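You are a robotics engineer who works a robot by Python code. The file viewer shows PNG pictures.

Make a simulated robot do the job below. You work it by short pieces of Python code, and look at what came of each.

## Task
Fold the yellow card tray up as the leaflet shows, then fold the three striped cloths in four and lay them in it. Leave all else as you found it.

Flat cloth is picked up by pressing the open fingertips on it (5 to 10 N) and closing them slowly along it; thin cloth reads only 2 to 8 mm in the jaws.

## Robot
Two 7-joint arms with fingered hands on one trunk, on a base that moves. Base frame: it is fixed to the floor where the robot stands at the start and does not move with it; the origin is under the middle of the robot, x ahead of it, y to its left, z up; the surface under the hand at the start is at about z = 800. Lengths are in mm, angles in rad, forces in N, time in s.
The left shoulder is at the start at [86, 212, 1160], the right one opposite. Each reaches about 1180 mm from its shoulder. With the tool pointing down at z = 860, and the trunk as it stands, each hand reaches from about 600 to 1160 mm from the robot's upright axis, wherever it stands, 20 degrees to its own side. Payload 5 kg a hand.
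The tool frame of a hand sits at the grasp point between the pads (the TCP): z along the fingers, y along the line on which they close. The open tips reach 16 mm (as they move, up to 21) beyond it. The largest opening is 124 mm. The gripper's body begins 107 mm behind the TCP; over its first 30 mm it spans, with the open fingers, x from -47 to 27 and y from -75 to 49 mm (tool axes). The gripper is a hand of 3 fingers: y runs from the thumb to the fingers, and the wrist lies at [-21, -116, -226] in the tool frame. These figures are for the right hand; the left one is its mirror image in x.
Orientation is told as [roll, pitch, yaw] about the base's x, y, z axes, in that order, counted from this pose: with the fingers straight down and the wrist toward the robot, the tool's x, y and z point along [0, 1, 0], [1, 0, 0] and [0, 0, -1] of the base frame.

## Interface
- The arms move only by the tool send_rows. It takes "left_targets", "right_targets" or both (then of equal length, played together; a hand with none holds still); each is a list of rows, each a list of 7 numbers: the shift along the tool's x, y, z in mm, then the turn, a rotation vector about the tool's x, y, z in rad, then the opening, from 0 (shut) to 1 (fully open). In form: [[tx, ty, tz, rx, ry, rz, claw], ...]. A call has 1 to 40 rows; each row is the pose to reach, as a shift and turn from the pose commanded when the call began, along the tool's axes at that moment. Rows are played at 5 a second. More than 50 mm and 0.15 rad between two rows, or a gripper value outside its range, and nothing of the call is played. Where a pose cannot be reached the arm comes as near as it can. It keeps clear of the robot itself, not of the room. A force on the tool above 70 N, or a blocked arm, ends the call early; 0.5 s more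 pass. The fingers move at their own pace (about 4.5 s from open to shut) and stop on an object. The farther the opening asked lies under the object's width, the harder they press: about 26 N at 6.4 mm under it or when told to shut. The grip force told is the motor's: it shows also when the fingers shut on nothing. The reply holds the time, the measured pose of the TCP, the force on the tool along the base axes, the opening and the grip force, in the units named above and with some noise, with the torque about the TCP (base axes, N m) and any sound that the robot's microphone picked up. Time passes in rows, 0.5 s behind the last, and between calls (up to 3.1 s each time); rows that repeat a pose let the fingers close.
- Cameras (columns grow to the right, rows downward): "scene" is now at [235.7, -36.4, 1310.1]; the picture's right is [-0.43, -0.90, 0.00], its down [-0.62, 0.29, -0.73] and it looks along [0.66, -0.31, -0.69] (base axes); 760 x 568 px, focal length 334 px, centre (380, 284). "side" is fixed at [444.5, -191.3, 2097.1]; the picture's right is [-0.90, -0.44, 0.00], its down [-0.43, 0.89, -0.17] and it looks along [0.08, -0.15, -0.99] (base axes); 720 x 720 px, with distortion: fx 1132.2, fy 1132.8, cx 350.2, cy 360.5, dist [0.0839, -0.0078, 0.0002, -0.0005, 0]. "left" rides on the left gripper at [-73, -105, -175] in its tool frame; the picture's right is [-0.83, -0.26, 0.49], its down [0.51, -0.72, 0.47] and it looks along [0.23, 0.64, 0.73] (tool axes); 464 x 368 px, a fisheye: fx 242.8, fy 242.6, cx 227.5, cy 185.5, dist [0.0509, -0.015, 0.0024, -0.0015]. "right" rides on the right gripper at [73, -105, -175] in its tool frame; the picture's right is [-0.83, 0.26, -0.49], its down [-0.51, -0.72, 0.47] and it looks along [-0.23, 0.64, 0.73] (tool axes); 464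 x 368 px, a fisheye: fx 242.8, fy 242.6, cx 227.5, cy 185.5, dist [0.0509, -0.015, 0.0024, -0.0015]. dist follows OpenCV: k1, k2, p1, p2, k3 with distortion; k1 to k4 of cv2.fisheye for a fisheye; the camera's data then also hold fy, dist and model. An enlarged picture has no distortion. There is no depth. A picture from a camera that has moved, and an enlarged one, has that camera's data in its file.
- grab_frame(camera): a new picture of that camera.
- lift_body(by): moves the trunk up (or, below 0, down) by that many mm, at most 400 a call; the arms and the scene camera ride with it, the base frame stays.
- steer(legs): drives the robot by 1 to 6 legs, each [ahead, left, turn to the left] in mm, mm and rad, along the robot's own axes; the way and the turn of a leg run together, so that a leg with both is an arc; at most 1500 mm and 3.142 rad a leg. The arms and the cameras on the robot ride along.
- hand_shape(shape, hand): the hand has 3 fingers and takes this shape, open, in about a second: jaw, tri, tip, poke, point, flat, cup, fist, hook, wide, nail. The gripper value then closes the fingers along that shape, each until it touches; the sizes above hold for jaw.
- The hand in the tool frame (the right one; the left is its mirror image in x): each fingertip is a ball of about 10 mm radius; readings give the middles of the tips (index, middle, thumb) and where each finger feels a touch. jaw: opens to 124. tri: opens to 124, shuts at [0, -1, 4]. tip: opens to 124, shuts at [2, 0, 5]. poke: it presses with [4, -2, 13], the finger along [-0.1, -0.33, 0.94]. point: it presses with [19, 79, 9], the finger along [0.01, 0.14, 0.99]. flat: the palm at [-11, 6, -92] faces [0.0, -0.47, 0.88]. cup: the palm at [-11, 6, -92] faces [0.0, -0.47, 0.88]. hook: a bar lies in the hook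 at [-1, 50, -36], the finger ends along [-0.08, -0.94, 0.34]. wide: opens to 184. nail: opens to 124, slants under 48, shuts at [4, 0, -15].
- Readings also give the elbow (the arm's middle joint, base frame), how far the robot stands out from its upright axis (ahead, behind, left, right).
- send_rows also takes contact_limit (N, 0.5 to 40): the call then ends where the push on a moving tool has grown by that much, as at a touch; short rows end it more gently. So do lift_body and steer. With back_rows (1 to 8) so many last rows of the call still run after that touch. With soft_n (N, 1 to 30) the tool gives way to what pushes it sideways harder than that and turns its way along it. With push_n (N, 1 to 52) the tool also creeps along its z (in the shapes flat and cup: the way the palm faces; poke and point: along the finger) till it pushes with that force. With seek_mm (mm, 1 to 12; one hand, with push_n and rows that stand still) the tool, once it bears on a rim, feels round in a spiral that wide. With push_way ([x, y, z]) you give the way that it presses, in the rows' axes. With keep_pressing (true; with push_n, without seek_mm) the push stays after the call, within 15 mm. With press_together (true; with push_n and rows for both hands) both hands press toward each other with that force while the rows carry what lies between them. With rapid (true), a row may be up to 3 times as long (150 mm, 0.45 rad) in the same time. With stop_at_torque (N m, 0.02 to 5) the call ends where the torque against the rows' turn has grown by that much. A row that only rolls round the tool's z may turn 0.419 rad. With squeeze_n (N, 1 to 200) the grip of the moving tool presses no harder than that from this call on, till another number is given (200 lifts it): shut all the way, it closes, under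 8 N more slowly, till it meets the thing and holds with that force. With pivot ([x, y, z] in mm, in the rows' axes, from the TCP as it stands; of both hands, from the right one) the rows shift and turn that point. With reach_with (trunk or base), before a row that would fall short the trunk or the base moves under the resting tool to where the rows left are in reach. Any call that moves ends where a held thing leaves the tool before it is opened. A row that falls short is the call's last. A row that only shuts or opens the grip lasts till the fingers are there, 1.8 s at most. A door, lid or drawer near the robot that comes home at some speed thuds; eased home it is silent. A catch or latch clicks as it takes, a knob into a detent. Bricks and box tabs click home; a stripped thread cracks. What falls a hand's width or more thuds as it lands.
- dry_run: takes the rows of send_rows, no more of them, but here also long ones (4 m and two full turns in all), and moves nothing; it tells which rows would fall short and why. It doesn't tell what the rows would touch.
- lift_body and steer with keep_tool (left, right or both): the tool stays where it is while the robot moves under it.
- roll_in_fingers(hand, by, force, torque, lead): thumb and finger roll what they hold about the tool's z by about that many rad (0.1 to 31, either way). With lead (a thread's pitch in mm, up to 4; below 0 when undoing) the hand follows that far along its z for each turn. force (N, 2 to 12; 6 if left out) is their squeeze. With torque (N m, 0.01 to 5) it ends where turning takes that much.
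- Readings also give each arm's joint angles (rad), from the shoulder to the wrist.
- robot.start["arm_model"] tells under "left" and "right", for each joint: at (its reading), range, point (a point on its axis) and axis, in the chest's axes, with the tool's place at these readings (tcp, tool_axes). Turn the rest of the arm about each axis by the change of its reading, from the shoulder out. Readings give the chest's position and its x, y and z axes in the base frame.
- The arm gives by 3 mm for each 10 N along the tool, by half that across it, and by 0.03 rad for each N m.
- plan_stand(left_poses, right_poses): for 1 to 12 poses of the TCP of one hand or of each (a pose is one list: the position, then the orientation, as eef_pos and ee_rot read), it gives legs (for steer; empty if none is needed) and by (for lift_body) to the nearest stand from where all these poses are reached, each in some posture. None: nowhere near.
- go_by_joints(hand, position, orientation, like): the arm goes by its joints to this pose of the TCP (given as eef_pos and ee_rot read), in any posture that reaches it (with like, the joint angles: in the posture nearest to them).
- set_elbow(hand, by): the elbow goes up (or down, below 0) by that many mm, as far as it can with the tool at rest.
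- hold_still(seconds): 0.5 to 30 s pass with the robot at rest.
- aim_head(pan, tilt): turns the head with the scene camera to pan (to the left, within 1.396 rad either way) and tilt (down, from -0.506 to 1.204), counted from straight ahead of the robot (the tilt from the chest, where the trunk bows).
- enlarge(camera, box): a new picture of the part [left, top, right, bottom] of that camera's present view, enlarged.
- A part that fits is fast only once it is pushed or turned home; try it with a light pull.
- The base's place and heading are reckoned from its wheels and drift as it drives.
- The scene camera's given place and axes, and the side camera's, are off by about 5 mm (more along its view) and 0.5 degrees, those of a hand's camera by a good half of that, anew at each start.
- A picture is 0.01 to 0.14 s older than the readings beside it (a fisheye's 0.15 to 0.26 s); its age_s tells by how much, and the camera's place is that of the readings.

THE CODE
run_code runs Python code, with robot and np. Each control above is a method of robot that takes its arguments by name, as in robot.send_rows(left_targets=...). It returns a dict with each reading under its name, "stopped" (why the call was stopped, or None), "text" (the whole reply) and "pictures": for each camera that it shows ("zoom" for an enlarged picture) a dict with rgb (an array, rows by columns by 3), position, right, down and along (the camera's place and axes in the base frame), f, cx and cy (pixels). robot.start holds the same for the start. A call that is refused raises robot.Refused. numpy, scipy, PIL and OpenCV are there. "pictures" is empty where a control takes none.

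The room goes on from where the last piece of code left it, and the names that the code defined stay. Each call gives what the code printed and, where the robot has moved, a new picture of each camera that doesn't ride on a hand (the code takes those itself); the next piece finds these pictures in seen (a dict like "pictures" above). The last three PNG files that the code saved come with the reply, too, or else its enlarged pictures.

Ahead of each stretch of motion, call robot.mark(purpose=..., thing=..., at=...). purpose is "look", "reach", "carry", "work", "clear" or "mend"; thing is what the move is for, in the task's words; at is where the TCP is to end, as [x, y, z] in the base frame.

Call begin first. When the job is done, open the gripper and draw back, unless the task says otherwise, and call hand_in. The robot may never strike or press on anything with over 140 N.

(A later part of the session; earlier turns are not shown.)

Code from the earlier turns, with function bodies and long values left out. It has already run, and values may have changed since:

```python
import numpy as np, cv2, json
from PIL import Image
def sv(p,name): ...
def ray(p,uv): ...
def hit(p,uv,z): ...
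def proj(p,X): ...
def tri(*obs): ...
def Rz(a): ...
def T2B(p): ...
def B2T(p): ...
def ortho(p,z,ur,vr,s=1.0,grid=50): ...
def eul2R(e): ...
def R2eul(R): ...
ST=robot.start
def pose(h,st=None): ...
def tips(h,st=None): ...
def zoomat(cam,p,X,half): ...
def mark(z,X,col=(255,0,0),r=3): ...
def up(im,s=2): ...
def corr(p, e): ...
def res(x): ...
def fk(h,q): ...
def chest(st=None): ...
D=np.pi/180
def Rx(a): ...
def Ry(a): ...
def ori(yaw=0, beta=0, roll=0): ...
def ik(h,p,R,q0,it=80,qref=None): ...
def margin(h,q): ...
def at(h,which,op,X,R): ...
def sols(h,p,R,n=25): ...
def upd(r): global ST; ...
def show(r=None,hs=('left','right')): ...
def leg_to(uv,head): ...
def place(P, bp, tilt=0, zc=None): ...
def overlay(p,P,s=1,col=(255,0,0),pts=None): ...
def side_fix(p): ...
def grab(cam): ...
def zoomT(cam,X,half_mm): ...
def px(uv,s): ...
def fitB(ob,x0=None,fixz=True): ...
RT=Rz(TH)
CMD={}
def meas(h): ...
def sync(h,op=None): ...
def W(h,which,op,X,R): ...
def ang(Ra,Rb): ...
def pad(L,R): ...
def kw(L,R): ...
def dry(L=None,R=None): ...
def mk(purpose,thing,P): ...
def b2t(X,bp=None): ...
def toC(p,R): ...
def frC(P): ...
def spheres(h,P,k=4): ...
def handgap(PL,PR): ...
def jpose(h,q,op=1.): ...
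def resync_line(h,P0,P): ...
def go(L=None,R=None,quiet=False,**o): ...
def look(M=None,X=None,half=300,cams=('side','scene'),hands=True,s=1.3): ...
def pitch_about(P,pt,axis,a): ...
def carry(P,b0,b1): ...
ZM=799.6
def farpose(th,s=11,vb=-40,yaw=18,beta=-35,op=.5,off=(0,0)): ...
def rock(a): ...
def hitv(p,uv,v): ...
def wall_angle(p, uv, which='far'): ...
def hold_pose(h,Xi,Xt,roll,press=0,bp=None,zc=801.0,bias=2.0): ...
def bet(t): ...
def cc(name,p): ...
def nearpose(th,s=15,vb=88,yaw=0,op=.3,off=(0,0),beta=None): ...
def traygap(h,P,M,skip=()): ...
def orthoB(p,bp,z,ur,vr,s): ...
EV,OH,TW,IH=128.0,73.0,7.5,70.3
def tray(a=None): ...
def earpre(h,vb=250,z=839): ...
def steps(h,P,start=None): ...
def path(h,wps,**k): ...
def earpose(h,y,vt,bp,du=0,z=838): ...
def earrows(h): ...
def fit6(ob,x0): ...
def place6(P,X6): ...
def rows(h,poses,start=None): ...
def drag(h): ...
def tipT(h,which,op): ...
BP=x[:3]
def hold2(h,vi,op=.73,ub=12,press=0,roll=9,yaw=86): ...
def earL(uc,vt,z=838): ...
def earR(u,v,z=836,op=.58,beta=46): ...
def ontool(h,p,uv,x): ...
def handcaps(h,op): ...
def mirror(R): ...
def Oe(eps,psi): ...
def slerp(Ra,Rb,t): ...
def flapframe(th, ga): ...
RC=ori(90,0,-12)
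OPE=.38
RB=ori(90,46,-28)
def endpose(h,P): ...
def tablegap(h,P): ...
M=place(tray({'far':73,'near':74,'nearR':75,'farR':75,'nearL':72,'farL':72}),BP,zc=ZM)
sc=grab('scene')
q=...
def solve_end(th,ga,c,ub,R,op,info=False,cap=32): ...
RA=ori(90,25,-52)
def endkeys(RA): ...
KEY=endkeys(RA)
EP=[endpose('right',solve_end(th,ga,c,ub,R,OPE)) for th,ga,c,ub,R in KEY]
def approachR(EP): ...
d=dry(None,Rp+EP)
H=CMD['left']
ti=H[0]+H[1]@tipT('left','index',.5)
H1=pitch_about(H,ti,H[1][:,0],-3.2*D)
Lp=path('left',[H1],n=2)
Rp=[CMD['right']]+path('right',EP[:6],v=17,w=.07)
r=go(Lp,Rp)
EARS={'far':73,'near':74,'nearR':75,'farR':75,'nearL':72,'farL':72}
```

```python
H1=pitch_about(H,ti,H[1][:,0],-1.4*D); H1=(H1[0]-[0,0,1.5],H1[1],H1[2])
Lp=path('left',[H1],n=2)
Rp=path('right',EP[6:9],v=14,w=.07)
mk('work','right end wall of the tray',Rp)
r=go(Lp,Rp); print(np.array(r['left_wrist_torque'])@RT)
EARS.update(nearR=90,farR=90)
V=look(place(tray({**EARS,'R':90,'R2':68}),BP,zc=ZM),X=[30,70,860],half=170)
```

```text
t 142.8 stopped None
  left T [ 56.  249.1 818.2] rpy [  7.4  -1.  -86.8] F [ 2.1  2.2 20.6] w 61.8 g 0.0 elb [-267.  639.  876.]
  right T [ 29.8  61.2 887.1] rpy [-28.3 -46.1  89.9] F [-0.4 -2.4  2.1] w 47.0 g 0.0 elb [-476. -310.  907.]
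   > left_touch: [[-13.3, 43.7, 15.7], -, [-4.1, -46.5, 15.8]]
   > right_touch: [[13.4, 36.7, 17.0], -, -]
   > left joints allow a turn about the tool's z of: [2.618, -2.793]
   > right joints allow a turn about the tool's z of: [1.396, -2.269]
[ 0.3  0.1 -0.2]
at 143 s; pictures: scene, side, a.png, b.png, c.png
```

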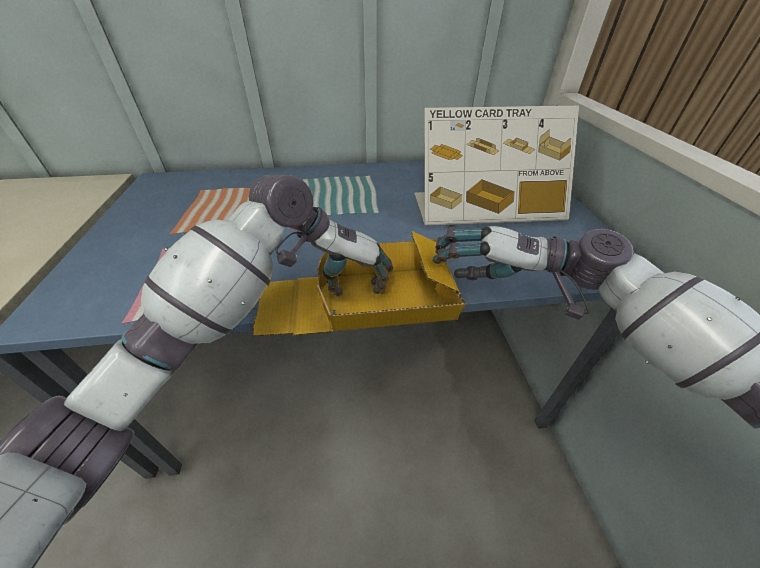

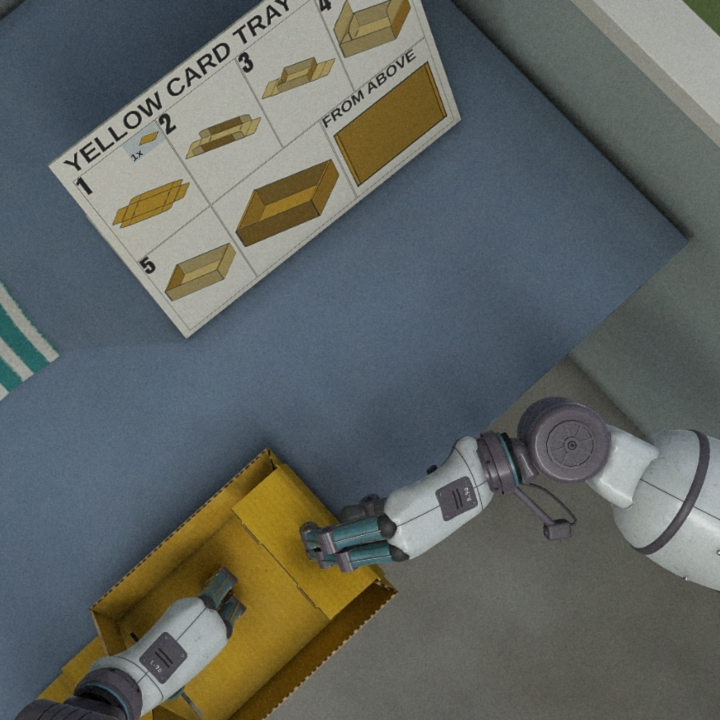

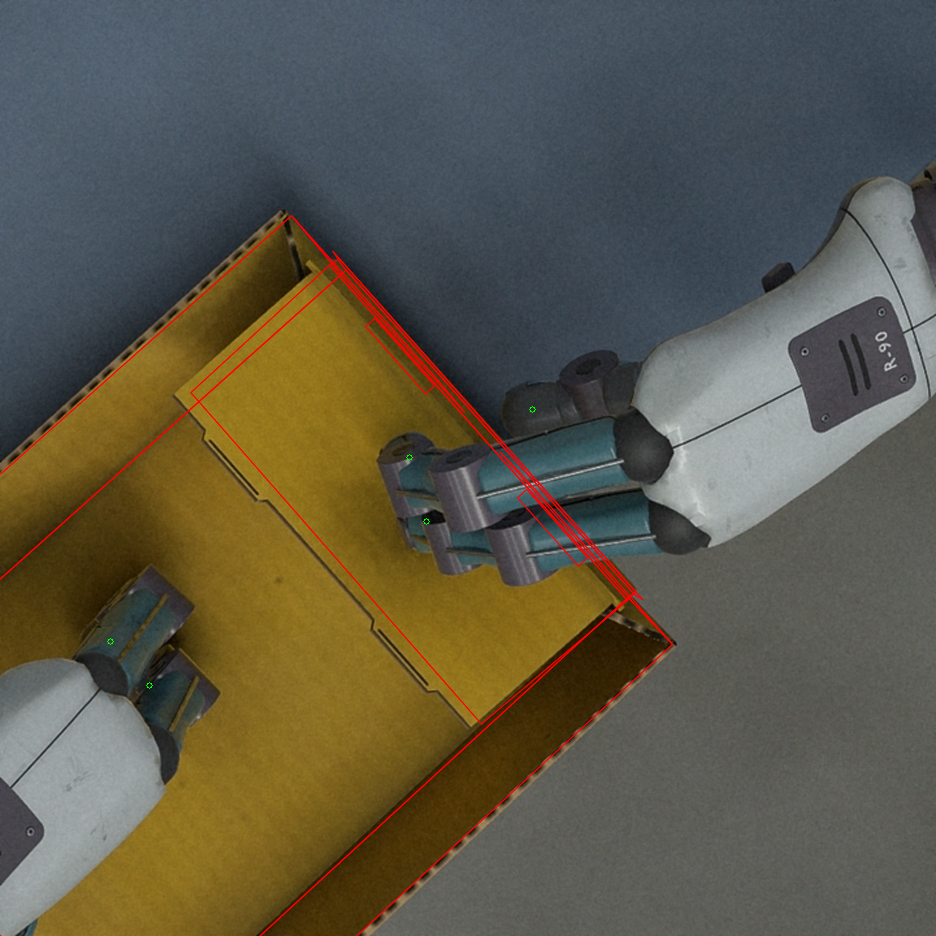

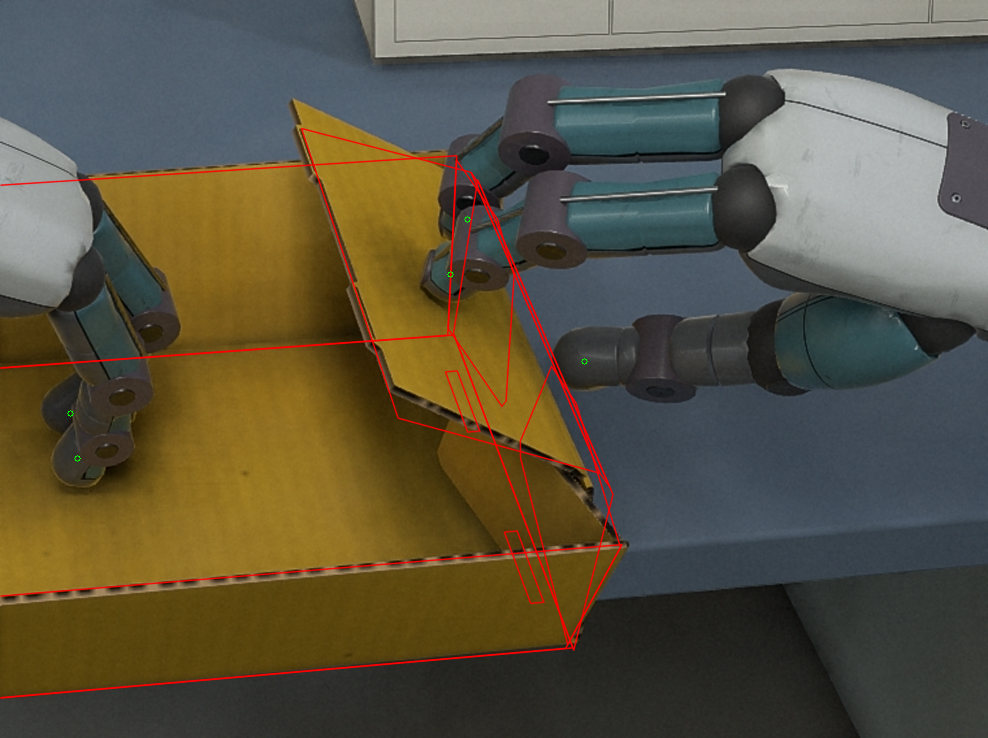

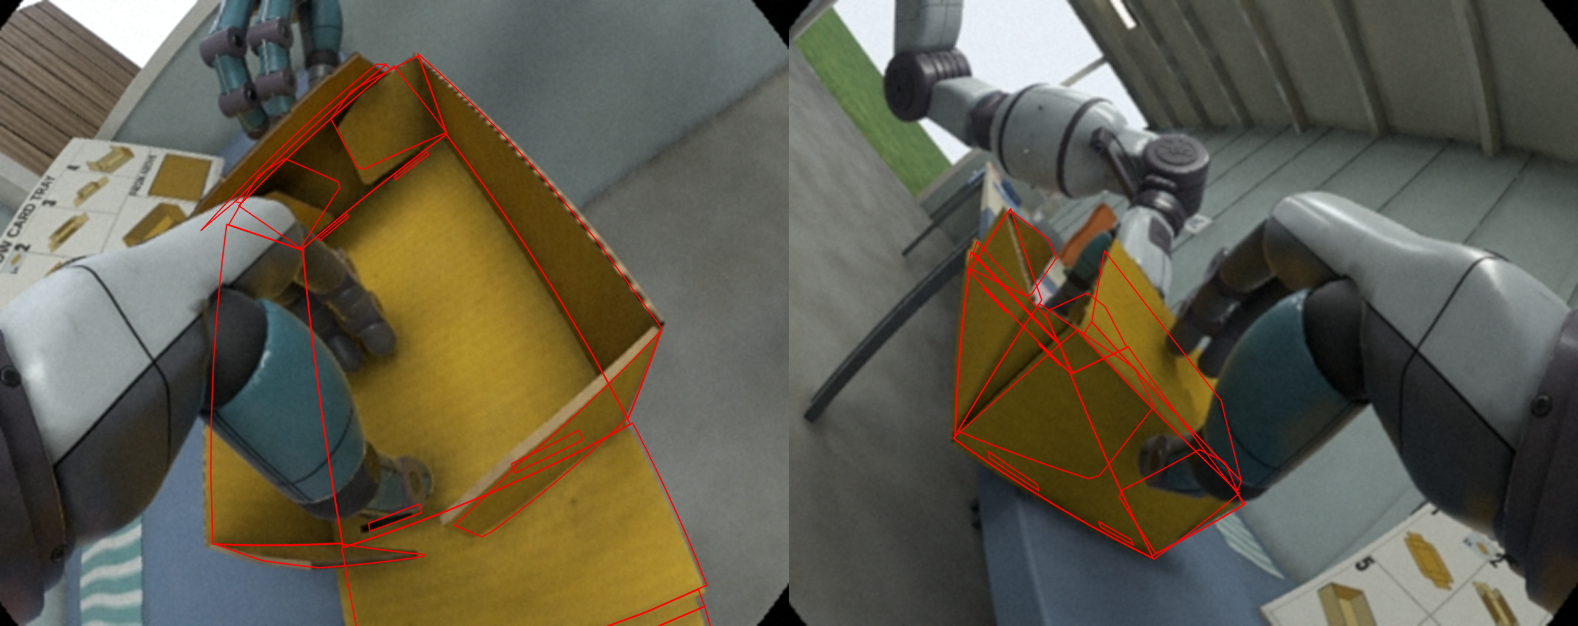

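```python
def straddle(h,xi,zi,xt,zt,roll,ub=-6):
    dx,dz=xi-xt,zi-zt; L=np.hypot(dx,dz); op=max(0,(L-21)/122)
    b=np.degrees(np.arctan2(dz,dx)); R=ori(90,b,roll)
    for _ in range(3):
        w=R@(tipT('right','index',op)-tipT('right','thumb',op)); b+=np.degrees(np.arctan2(dz,dx)-np.arctan2(w[2],w[1])); R=ori(90,b,roll)
    p=np.array([ub,-EV+xi,ZM+zi])-R@tipT('right','index',op)
    return endpose(h,(p,R,op))
t=B2T(tips('right')); print((t-[BP[0],BP[1],0])@Rz(BP[2])-[0,-EV,ZM])
K=[straddle('right',*a) for a in((32,93,-12.5,56,-26,-11),(33,84.5,-12,52,-23,-9),(34,75,-12,52,-20,-8),(35,62,-12,50,-16,-7),(35,44,-12,46,-12,-7))]
print([(round(P[2],2),R2eul(P[1])/D) for P in K])
Rp=path('right',K[:3],v=6,w=.06)
mk('work','right end wall of the tray',Rp)
r=go(None,Rp); t=B2T(tips('right')); print((t-[BP[0],BP[1],0])@Rz(BP[2])-[0,-EV,ZM])
V=look(place(tray({**EARS,'R':90,'R2':115}),BP,zc=ZM),X=[30,80,850],half=150)
```

```text
[[-12.   38.  106.8]
 [  8.   27.9 112.8]
 [ -6.8 -15.8  60.5]]
[(np.float64(0.3), array([-26. , -44.6,  89.9])), (np.float64(0.28), array([-23. , -40.5,  89.9])), (np.float64(0.25), array([-20. , -31.1,  89.9])), (np.float64(0.23), array([-16. , -18.5,  89.9])), (np.float64(0.21), array([-12. ,  -1.2,  89.9]))]
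t 144.9 stopped None
  left T [ 55.1 248.9 818.1] rpy [  7.6  -0.7 -86.6] F [ 4.4  2.6 17.7] w 62.1 g 0.1 elb [-267.  639.  877.]
  right T [ 33.8  58.5 883.4] rpy [-20.6 -33.1  90.5] F [ -4.8 -11.9  26.1] w 30.2 g 0.0 elb [-431. -318.  956.]
   > left_touch: [[-13.7, 43.2, 16.3], -, [-3.7, -47.2, 15.6]]
   > right_touch: [[12.2, 25.5, 16.1], -, -]
   > right joints allow a turn about the tool's z of: [0.698, -2.269]
[[-10.1  29.3  91.9]
 [ 11.7  25.7  97.7]
 [ -1.9 -15.9  66.5]]
at 145 s; pictures: scene, side, a.png, b.png, c.png
```

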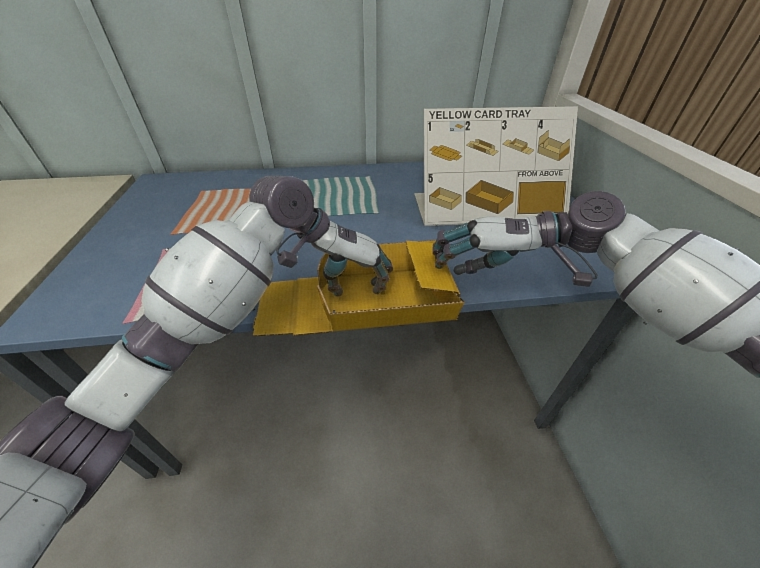

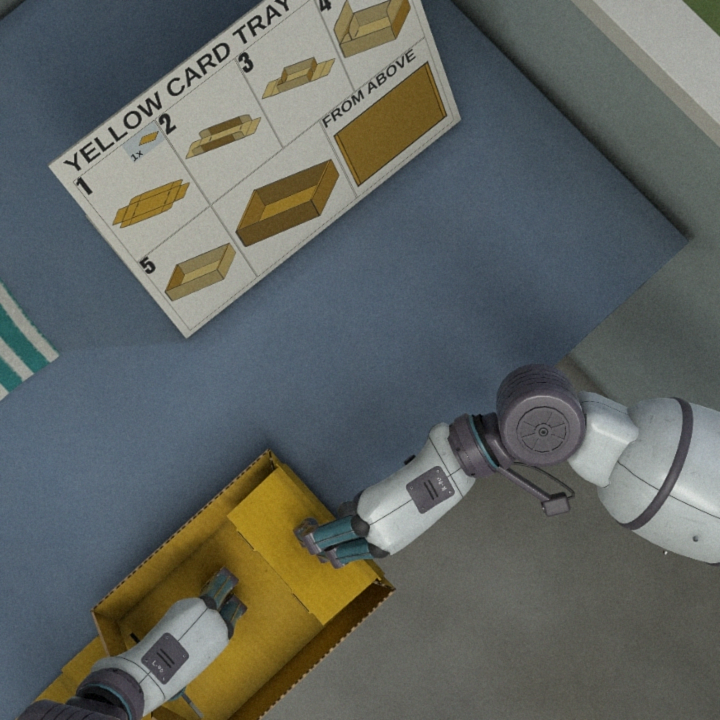

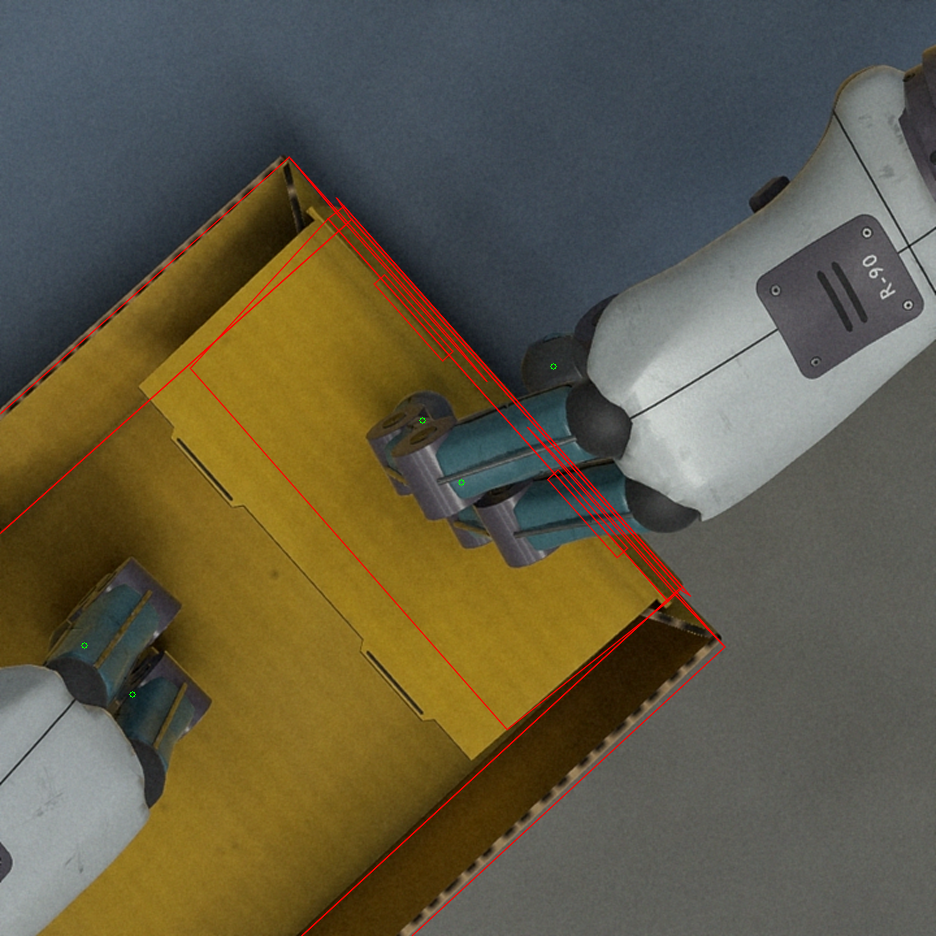

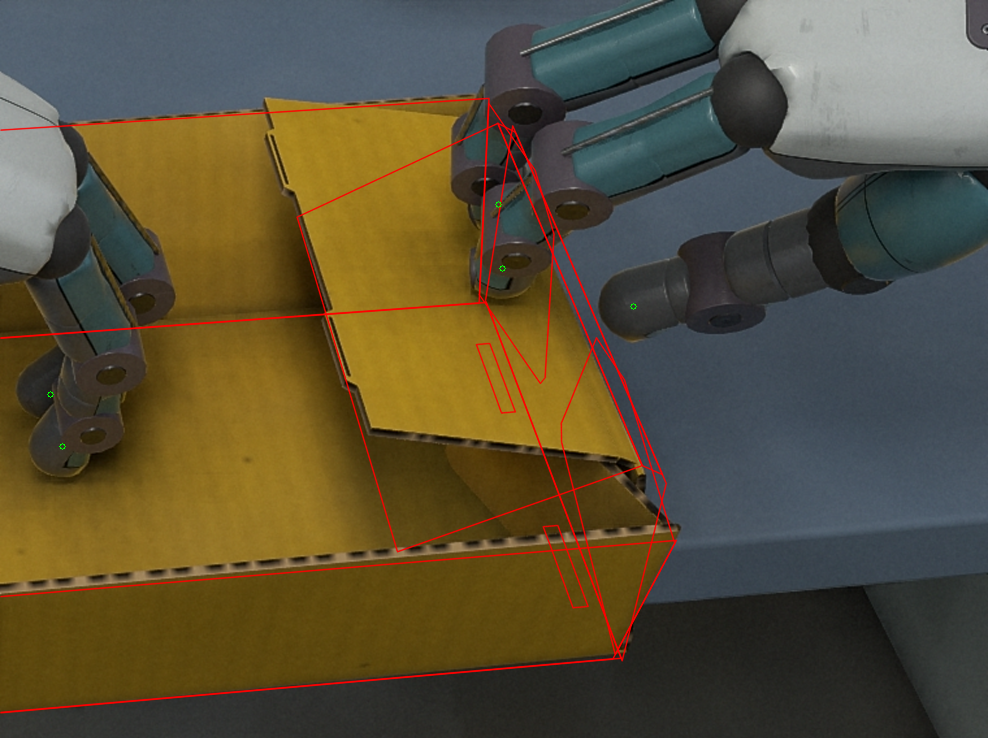

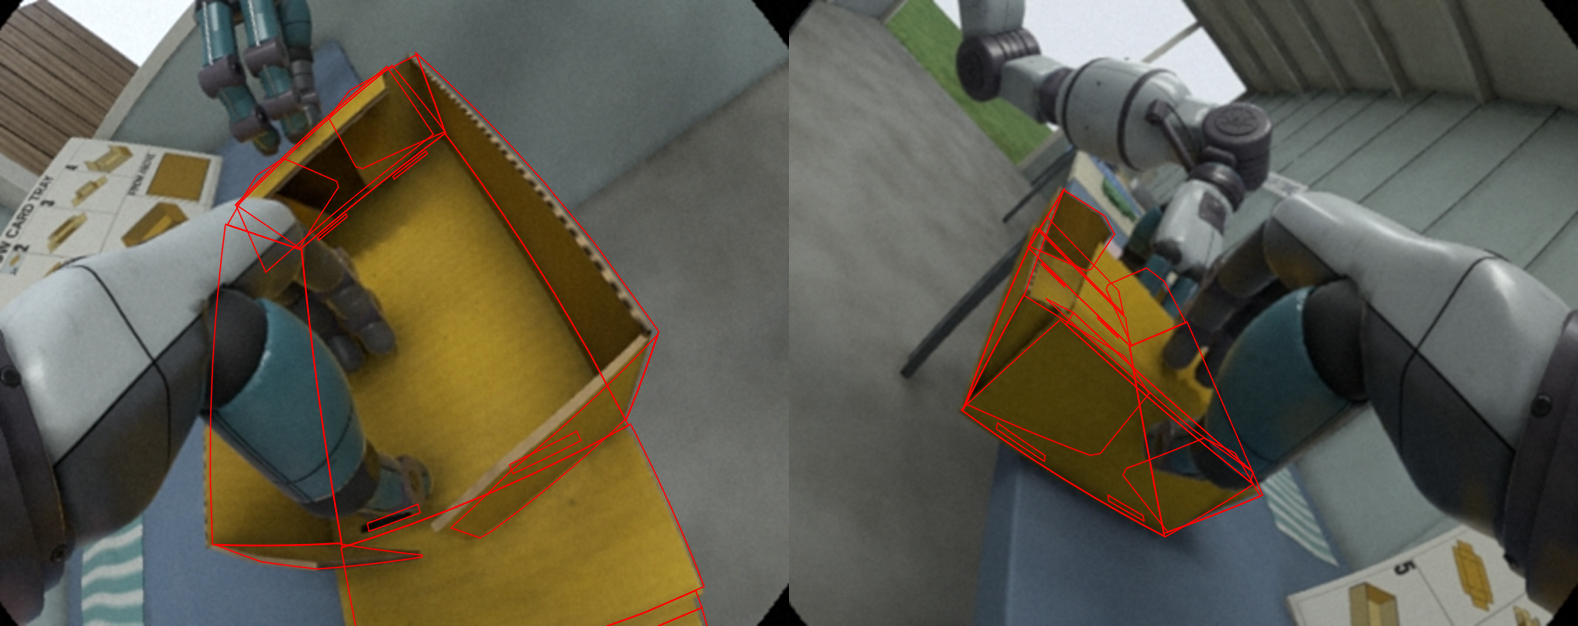

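```python
import inspect
show(); print(BP, CMD['right'][0], CMD['right'][2], CMD['left'][0])
print(B2T(tips('right')).round(1)); print(B2T(tips('left')).round(1))
o=look(None,X=[BP[0],BP[1]-110,850],half=130)
```

```text
t 144.9 stopped None
  left T [ 55.1 248.9 818.1] rpy [  7.6  -0.7 -86.6] F [ 4.4  2.6 17.7] w 62.1 g 0.1 elb [-267.  639.  877.]
  right T [ 33.8  58.5 883.4] rpy [-20.6 -33.1  90.5] F [ -4.8 -11.9  26.1] w 30.2 g 0.0 elb [-431. -318.  956.]
   > left_touch: [[-13.7, 43.2, 16.3], -, [-3.7, -47.2, 15.6]]
   > right_touch: [[12.2, 25.5, 16.1], -, -]
   > right joints allow a turn about the tool's z of: [0.698, -2.269]
[ 38.  182.2  -0. ] [ 36.2  62.6 868.1] 0.24942265149586199 [ 55.4 248.2 807.7]
[[ 27.6  83.5 891.5]
 [ 49.4  79.8 897.3]
 [ 35.7  38.3 866.1]]
[[ 50.6 207.8 812.7]
 [ 72.4 209.1 815.1]
 [ 53.3 291.2 813.8]]
at 145 s; pictures: a.png, b.png, c.png
```

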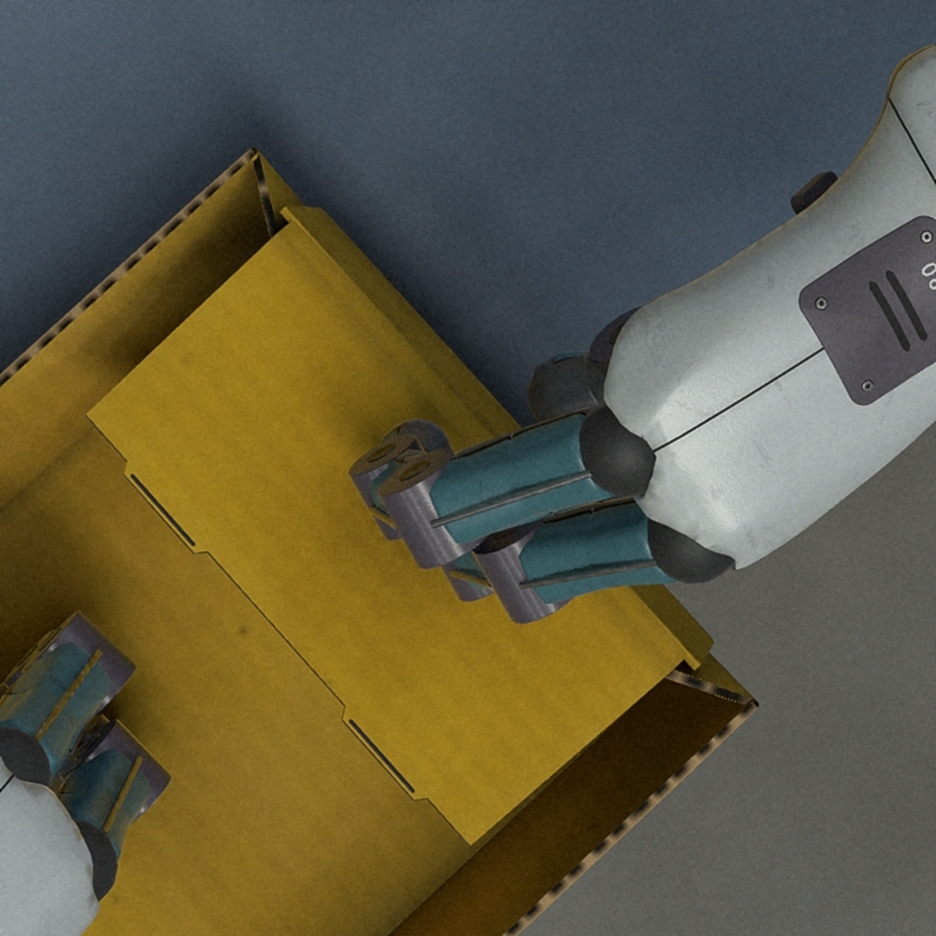

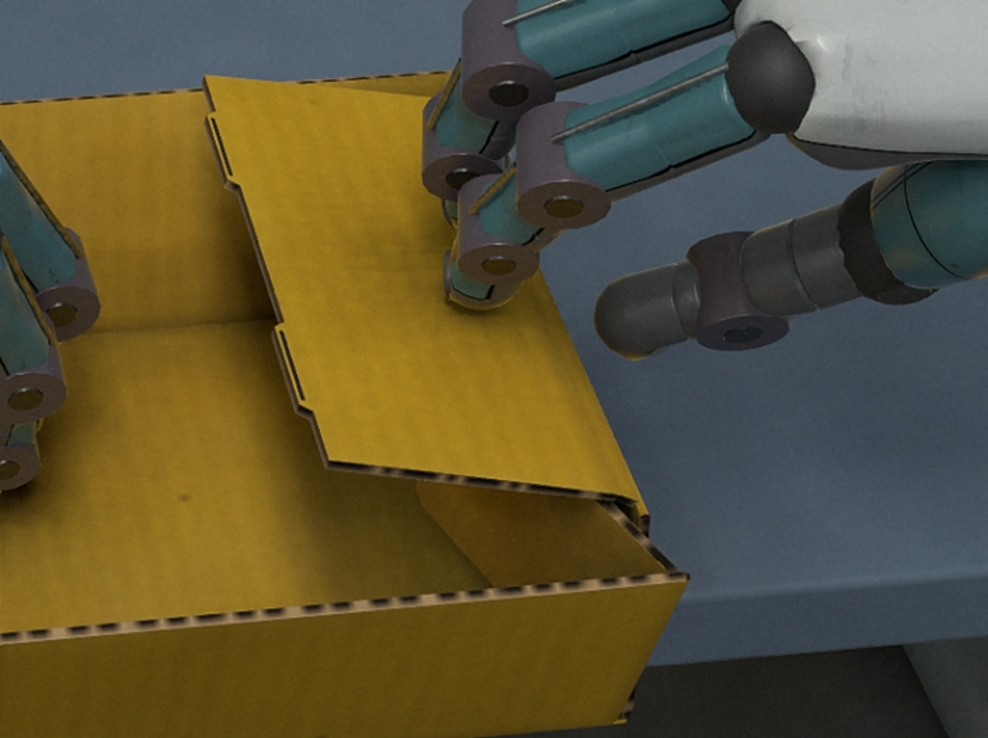

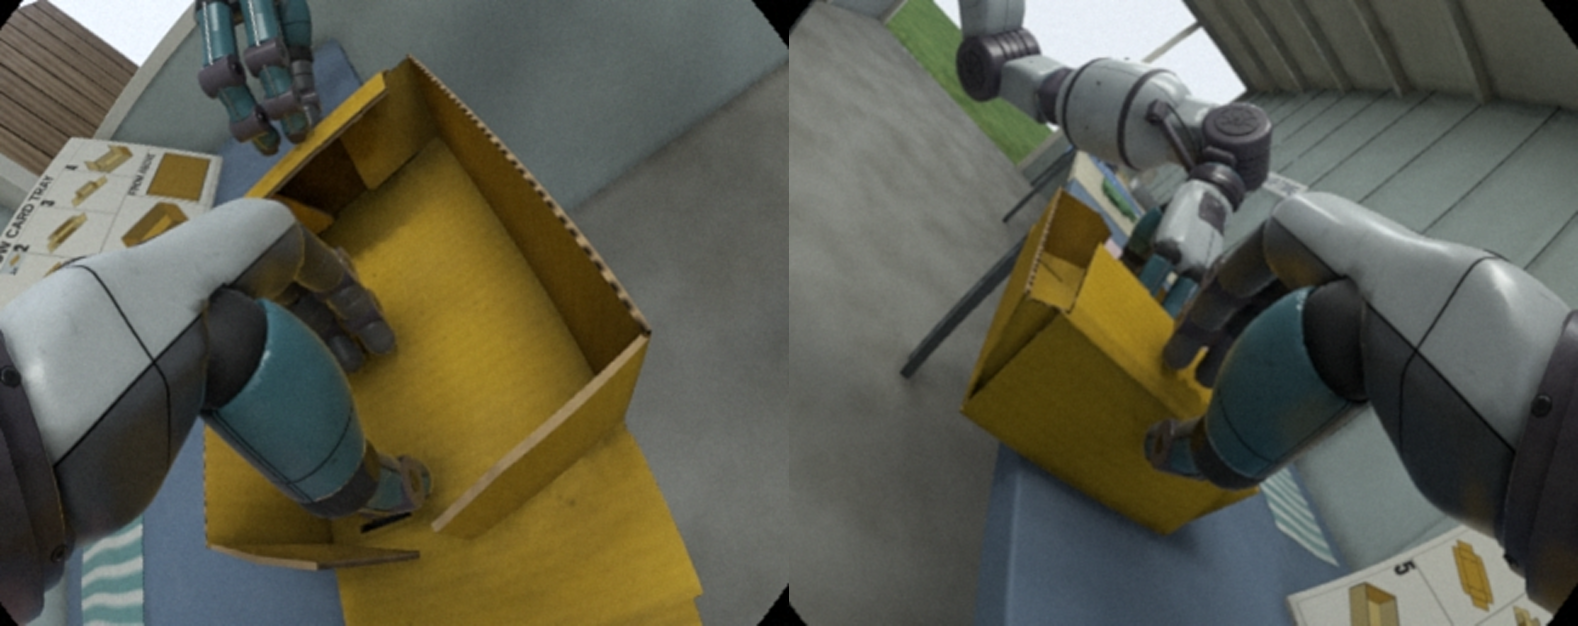

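```python
s=1.3
def T3(a,b): 
    X,e=tri((o['side'],px(a,s)),(o['scene'],px(b,s))); Y=B2T(X); return np.r_[Y[0]-BP[0],Y[1]-BP[1]+128,Y[2]-ZM].round(1),e
print('flap far corner',T3((87,413),(205,77)))
print('flap near corner',T3((472,843),(328,463)))
print('hinge near',T3((680,667),(634,500)))
print('near wall top end',T3((758,703),(689,575)))
print('outer top near',T3((700,667),(650,517)))
for th in (96,100,104):
  for ga in (60,68,76):
    M=place(tray({'R':th,'R2':ga}),BP,zc=ZM); print(th,ga,(M['Rin'][[0,1]]-[BP[0],BP[1]-128,ZM]).round(1).tolist())
```

```text
flap far corner (array([77.7, 82.7, 92.9]), [0.2, 0.2])
flap near corner (array([-73.8,  81.5,  92.8]), [0.1, 0.1])
hinge near (array([-77.7,   9.8,  77.4]), [1.1, 1.1])
near wall top end (array([-98.5,   1.4,  72.4]), [0.3, 0.3])
outer top near (array([-81.2,   6.1,  74.7]), [0.7, 0.7])
96 60 [[78.7, 11.8, 78.7], [75.4, 76.1, 107.3]]
96 68 [[78.7, 12.2, 78.3], [75.4, 79.8, 97.7]]
96 76 [[78.7, 12.6, 78.0], [75.4, 82.3, 87.8]]
100 60 [[78.7, 17.3, 77.6], [75.4, 83.4, 101.7]]
100 68 [[78.7, 17.7, 77.3], [75.4, 86.5, 91.9]]
100 76 [[78.7, 18.0, 76.9], [75.4, 88.2, 81.8]]
104 60 [[78.7, 22.7, 76.2], [75.4, 90.3, 95.6]]
104 68 [[78.7, 23.0, 75.9], [75.4, 92.7, 85.6]]
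104 76 [[78.7, 23.4, 75.4], [75.4, 93.7, 75.4]]
at 145 s; pictures: none, as the robot has not moved
```

```python
def arcpt(th,phi,c,deep=0):
    o2,d,n=flapframe(th,phi-th); X=o2+d*c+n*(11.5-deep); return X[1]+EV,X[2]-ZM
def arcpose(h,th,phi,c,deep,zt,roll,op=.21,xt=None,ub=-6):
    xi,zi=arcpt(th,phi,c,deep); L=21+122*op
    if xt is None: xt=xi-np.sqrt(L*L-(zi-zt)**2)
    print(phi,'index %.1f %.1f thumb %.1f %.1f'%(xi,zi,xt,zt))
    return straddle(h,xi,zi,xt,zt,roll,ub)
A=[arcpose('right',87,170,19.5,7,62,-20,.22,ub=-9),arcpose('right',87,187,20,6,60,-19,.21,ub=-9),arcpose('right',87,207,23,5,57,-17,.21,ub=-8),arcpose('right',87,225,27,4,54,-15,.21,ub=-7),arcpose('right',87,242,31,3,51,-13,.19),arcpose('right',88,256,35,3,48,-12,.14)]
for P in A: print(P[0].round(1),(R2eul(P[1])/D).round(1),round(P[2],3),handgap(CMD['left'],P))
Pm=path('right',A,v=6,w=.06); print(len(Pm)); dry(R=Pm)
```

```text
170 index 19.3 86.6 thumb -21.8 62.0
187 index 22.2 81.0 thumb -19.4 60.0
207 index 25.9 72.3 thumb -18.1 57.0
225 index 27.4 62.2 thumb -18.5 54.0
242 index 25.5 51.5 thumb -18.7 51.0
256 index 21.6 42.1 thumb -16.0 48.0
[ 35.1  50.  878.6] [-20.  -35.8  89.9] 0.22 (np.float64(99.9), 'middle0', 'index2')
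[ 35.3  53.  875. ] [-19.  -31.7  89.9] 0.21 (np.float64(92.9), 'middle0', 'middle1')
[ 36.6  56.3 869.4] [-17.  -23.7  89.9] 0.21 (np.float64(81.2), 'middle0', 'middle1')
[ 37.8  57.8 862.9] [-15.  -14.3  89.9] 0.21 (np.float64(71.0), 'middle0', 'middle1')
[ 39.1  57.6 856. ] [-13.   -4.7  89.9] 0.19 (np.float64(63.2), 'middle0', 'middle0')
[ 39.2  57.8 849.5] [-12.    4.4  89.9] 0.14 (np.float64(50.4), 'middle0', 'middle0')
17
dry: every row is in reach
right fingertips at the last pose, as now bent (base frame): [[472.0, -207.0, 842.0], [493.0, -215.0, 846.0], [459.0, -256.0, 848.0]]
at 145 s; pictures: scene, side
```

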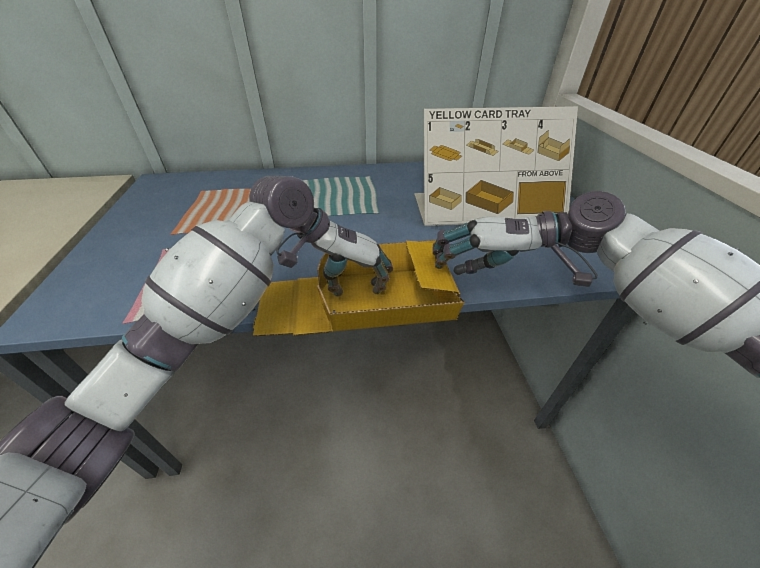

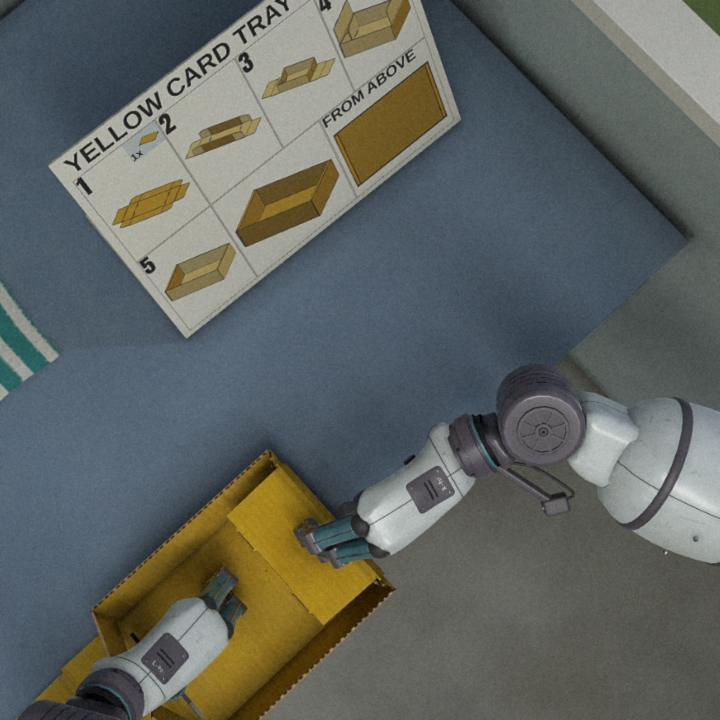

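```python
op=CMD['right'][2]
A=[arcpose('right',87,170,19.5,7,60,-20,op,ub=-9),arcpose('right',87,187,20,6,58,-19,op,ub=-9),arcpose('right',87,207,23,5,55,-17,op,ub=-8)]
Pm=path('right',A,v=6,w=.05); print(len(Pm))
mk('mend','right end wall of the tray',Pm); r=go(R=Pm)
print((B2T(tips('right'))-[BP[0],BP[1]-128,ZM]).round(1))
o=look(None,X=[BP[0],BP[1]-110,850],half=130)
```

```text
170 index 19.3 86.6 thumb -24.8 60.0
187 index 22.2 81.0 thumb -23.8 58.0
207 index 25.9 72.3 thumb -22.5 55.0
9
t 147.2 stopped None
  left T [ 55.2 249.4 818.1] rpy [  7.6  -0.8 -86.6] F [ 5.   0.8 17.8] w 62.1 g 0.0 elb [-266.  638.  877.]
  right T [ 34.7  55.3 885.5] rpy [-17.6 -25.8  89.9] F [-2.7 -1.  29. ] w 30.7 g 0.0 elb [-414. -319.  974.]
   > left_touch: [[-12.5, 43.9, 15.9], -, [-4.8, -46.1, 16.0]]
   > right_touch: [[14.1, 28.1, 16.6], -, -]
   > right joints allow a turn about the tool's z of: [0.698, -2.269]
[[-10.2  28.9  90.4]
 [ 12.5  24.2  96.2]
 [ -1.6 -21.2  71.3]]
at 147 s; pictures: scene, side, a.png, b.png, c.png
```

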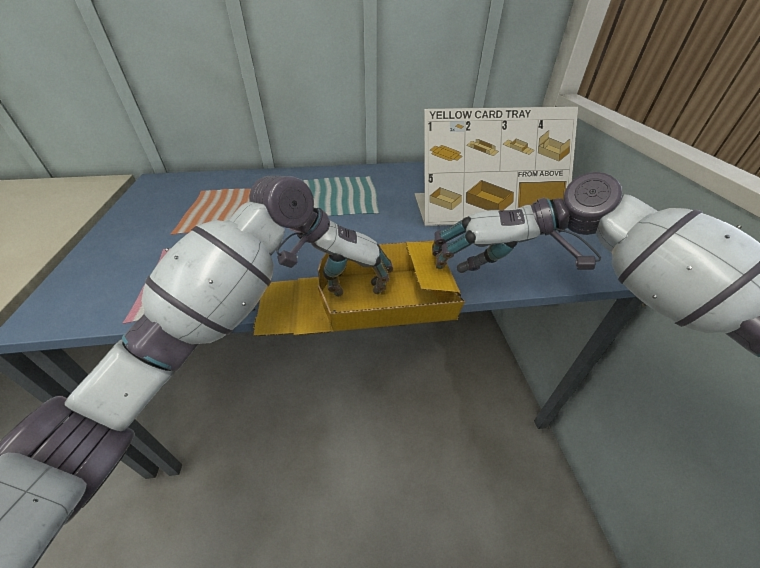

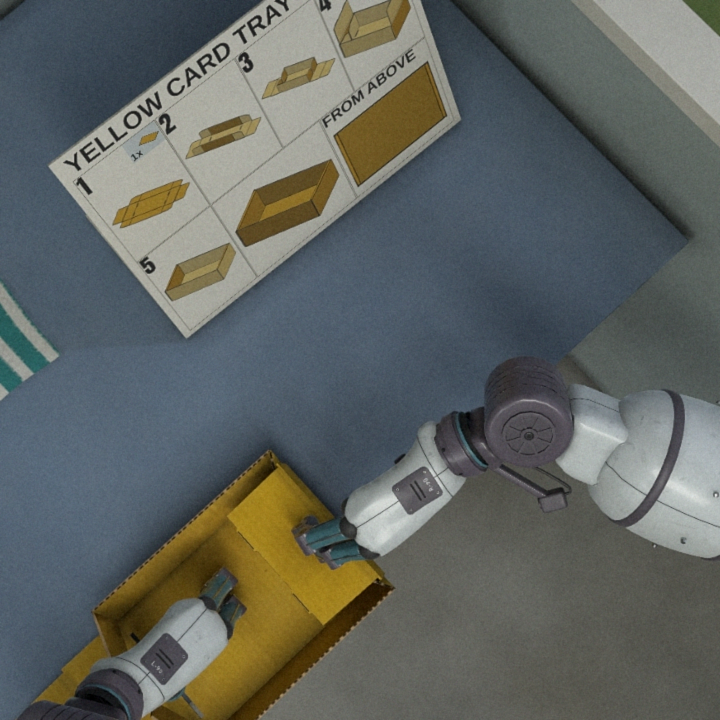

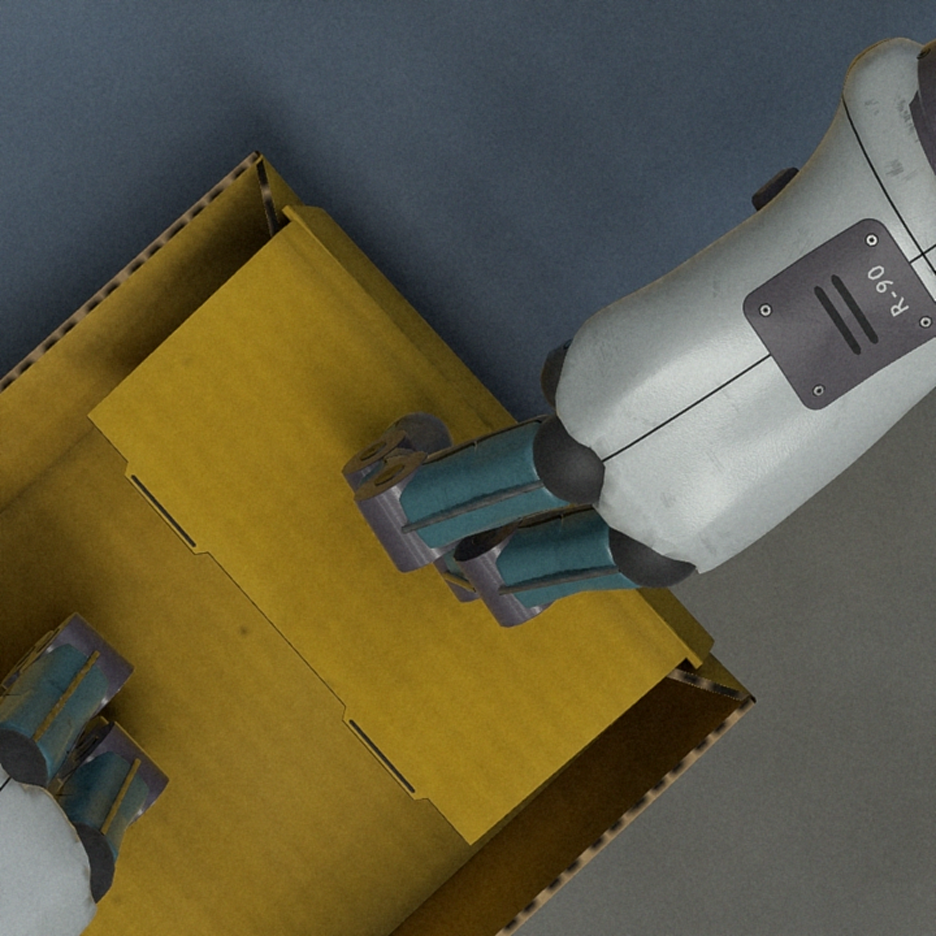

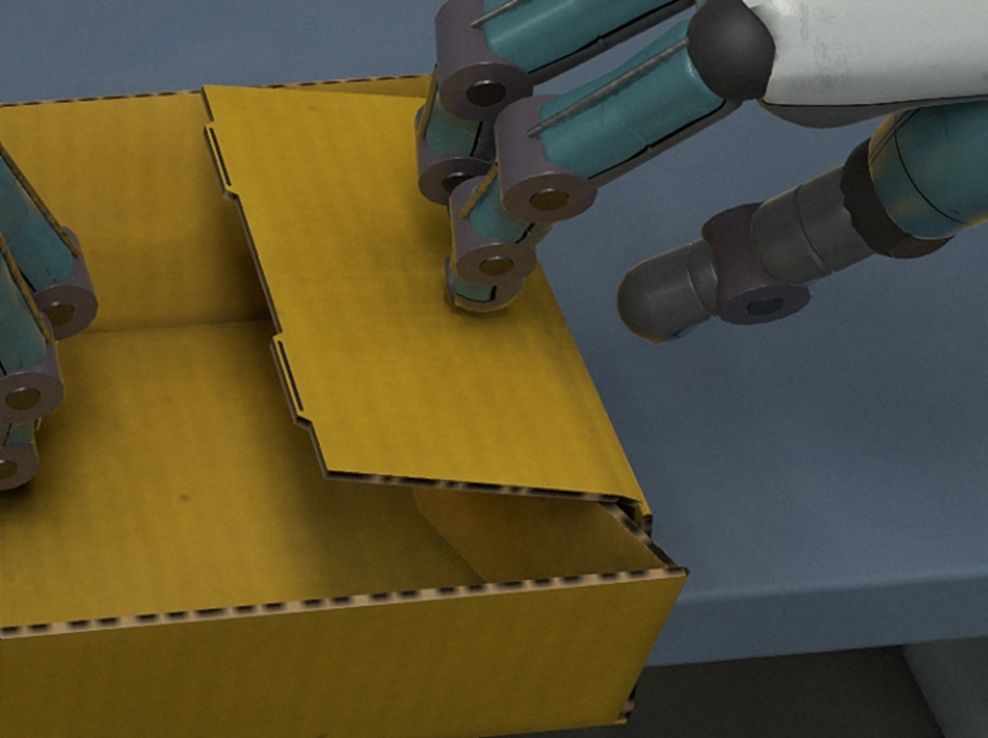

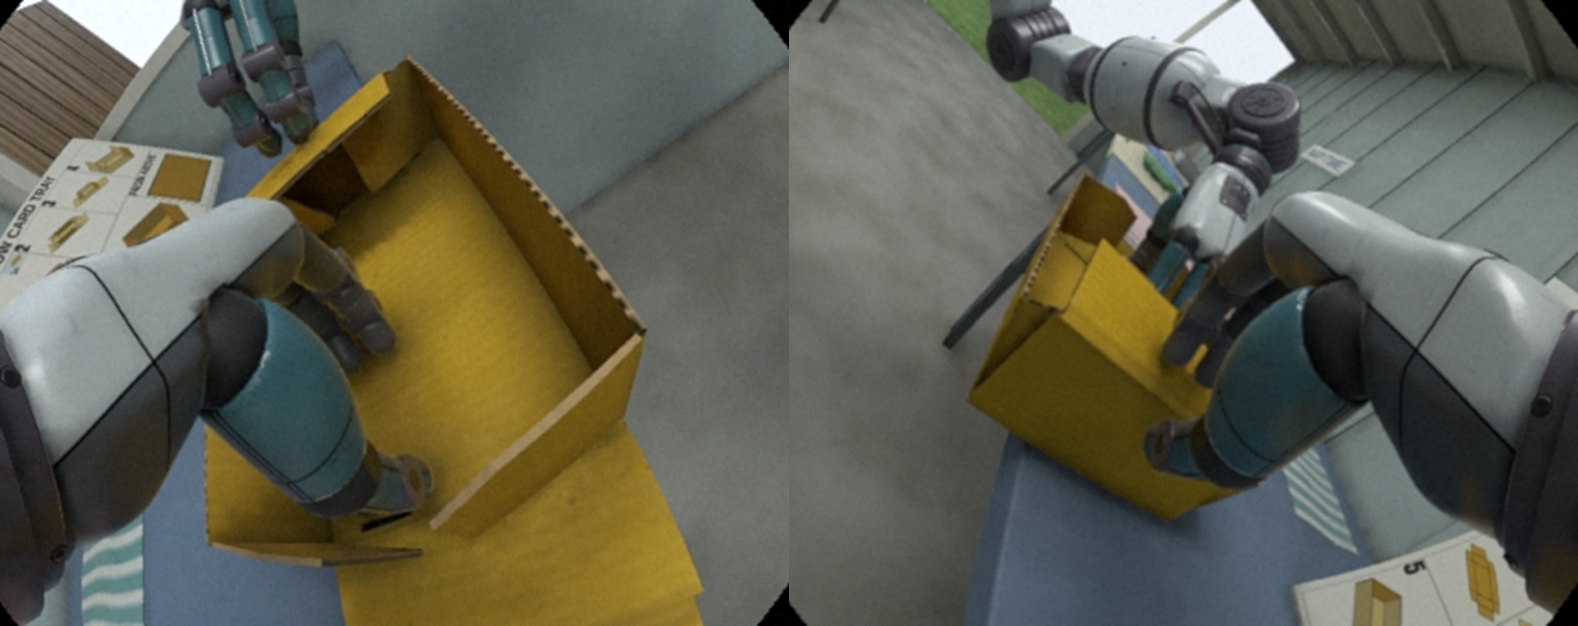

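```python
z1=zoomT('scene',[BP[0]-60,BP[1]-105,860],60); Image.fromarray(up(z1['rgb'],1.5)).save('a.png')
z2=cc('left',robot.enlarge(camera='left',box=[130,20,290,147])['pictures']['zoom']); Image.fromarray(up(z2['rgb'],2)).save('b.png')
z3=cc('right',robot.enlarge(camera='right',box=[90,90,290,290])['pictures']['zoom']); Image.fromarray(up(z3['rgb'],2)).save('c.png')
print(z1['rgb'].shape,z2['rgb'].shape,z3['rgb'].shape)
```

```text
(568, 760, 3) (464, 464, 3) (464, 464, 3)
at 147 s; pictures: a.png, b.png, c.png
```

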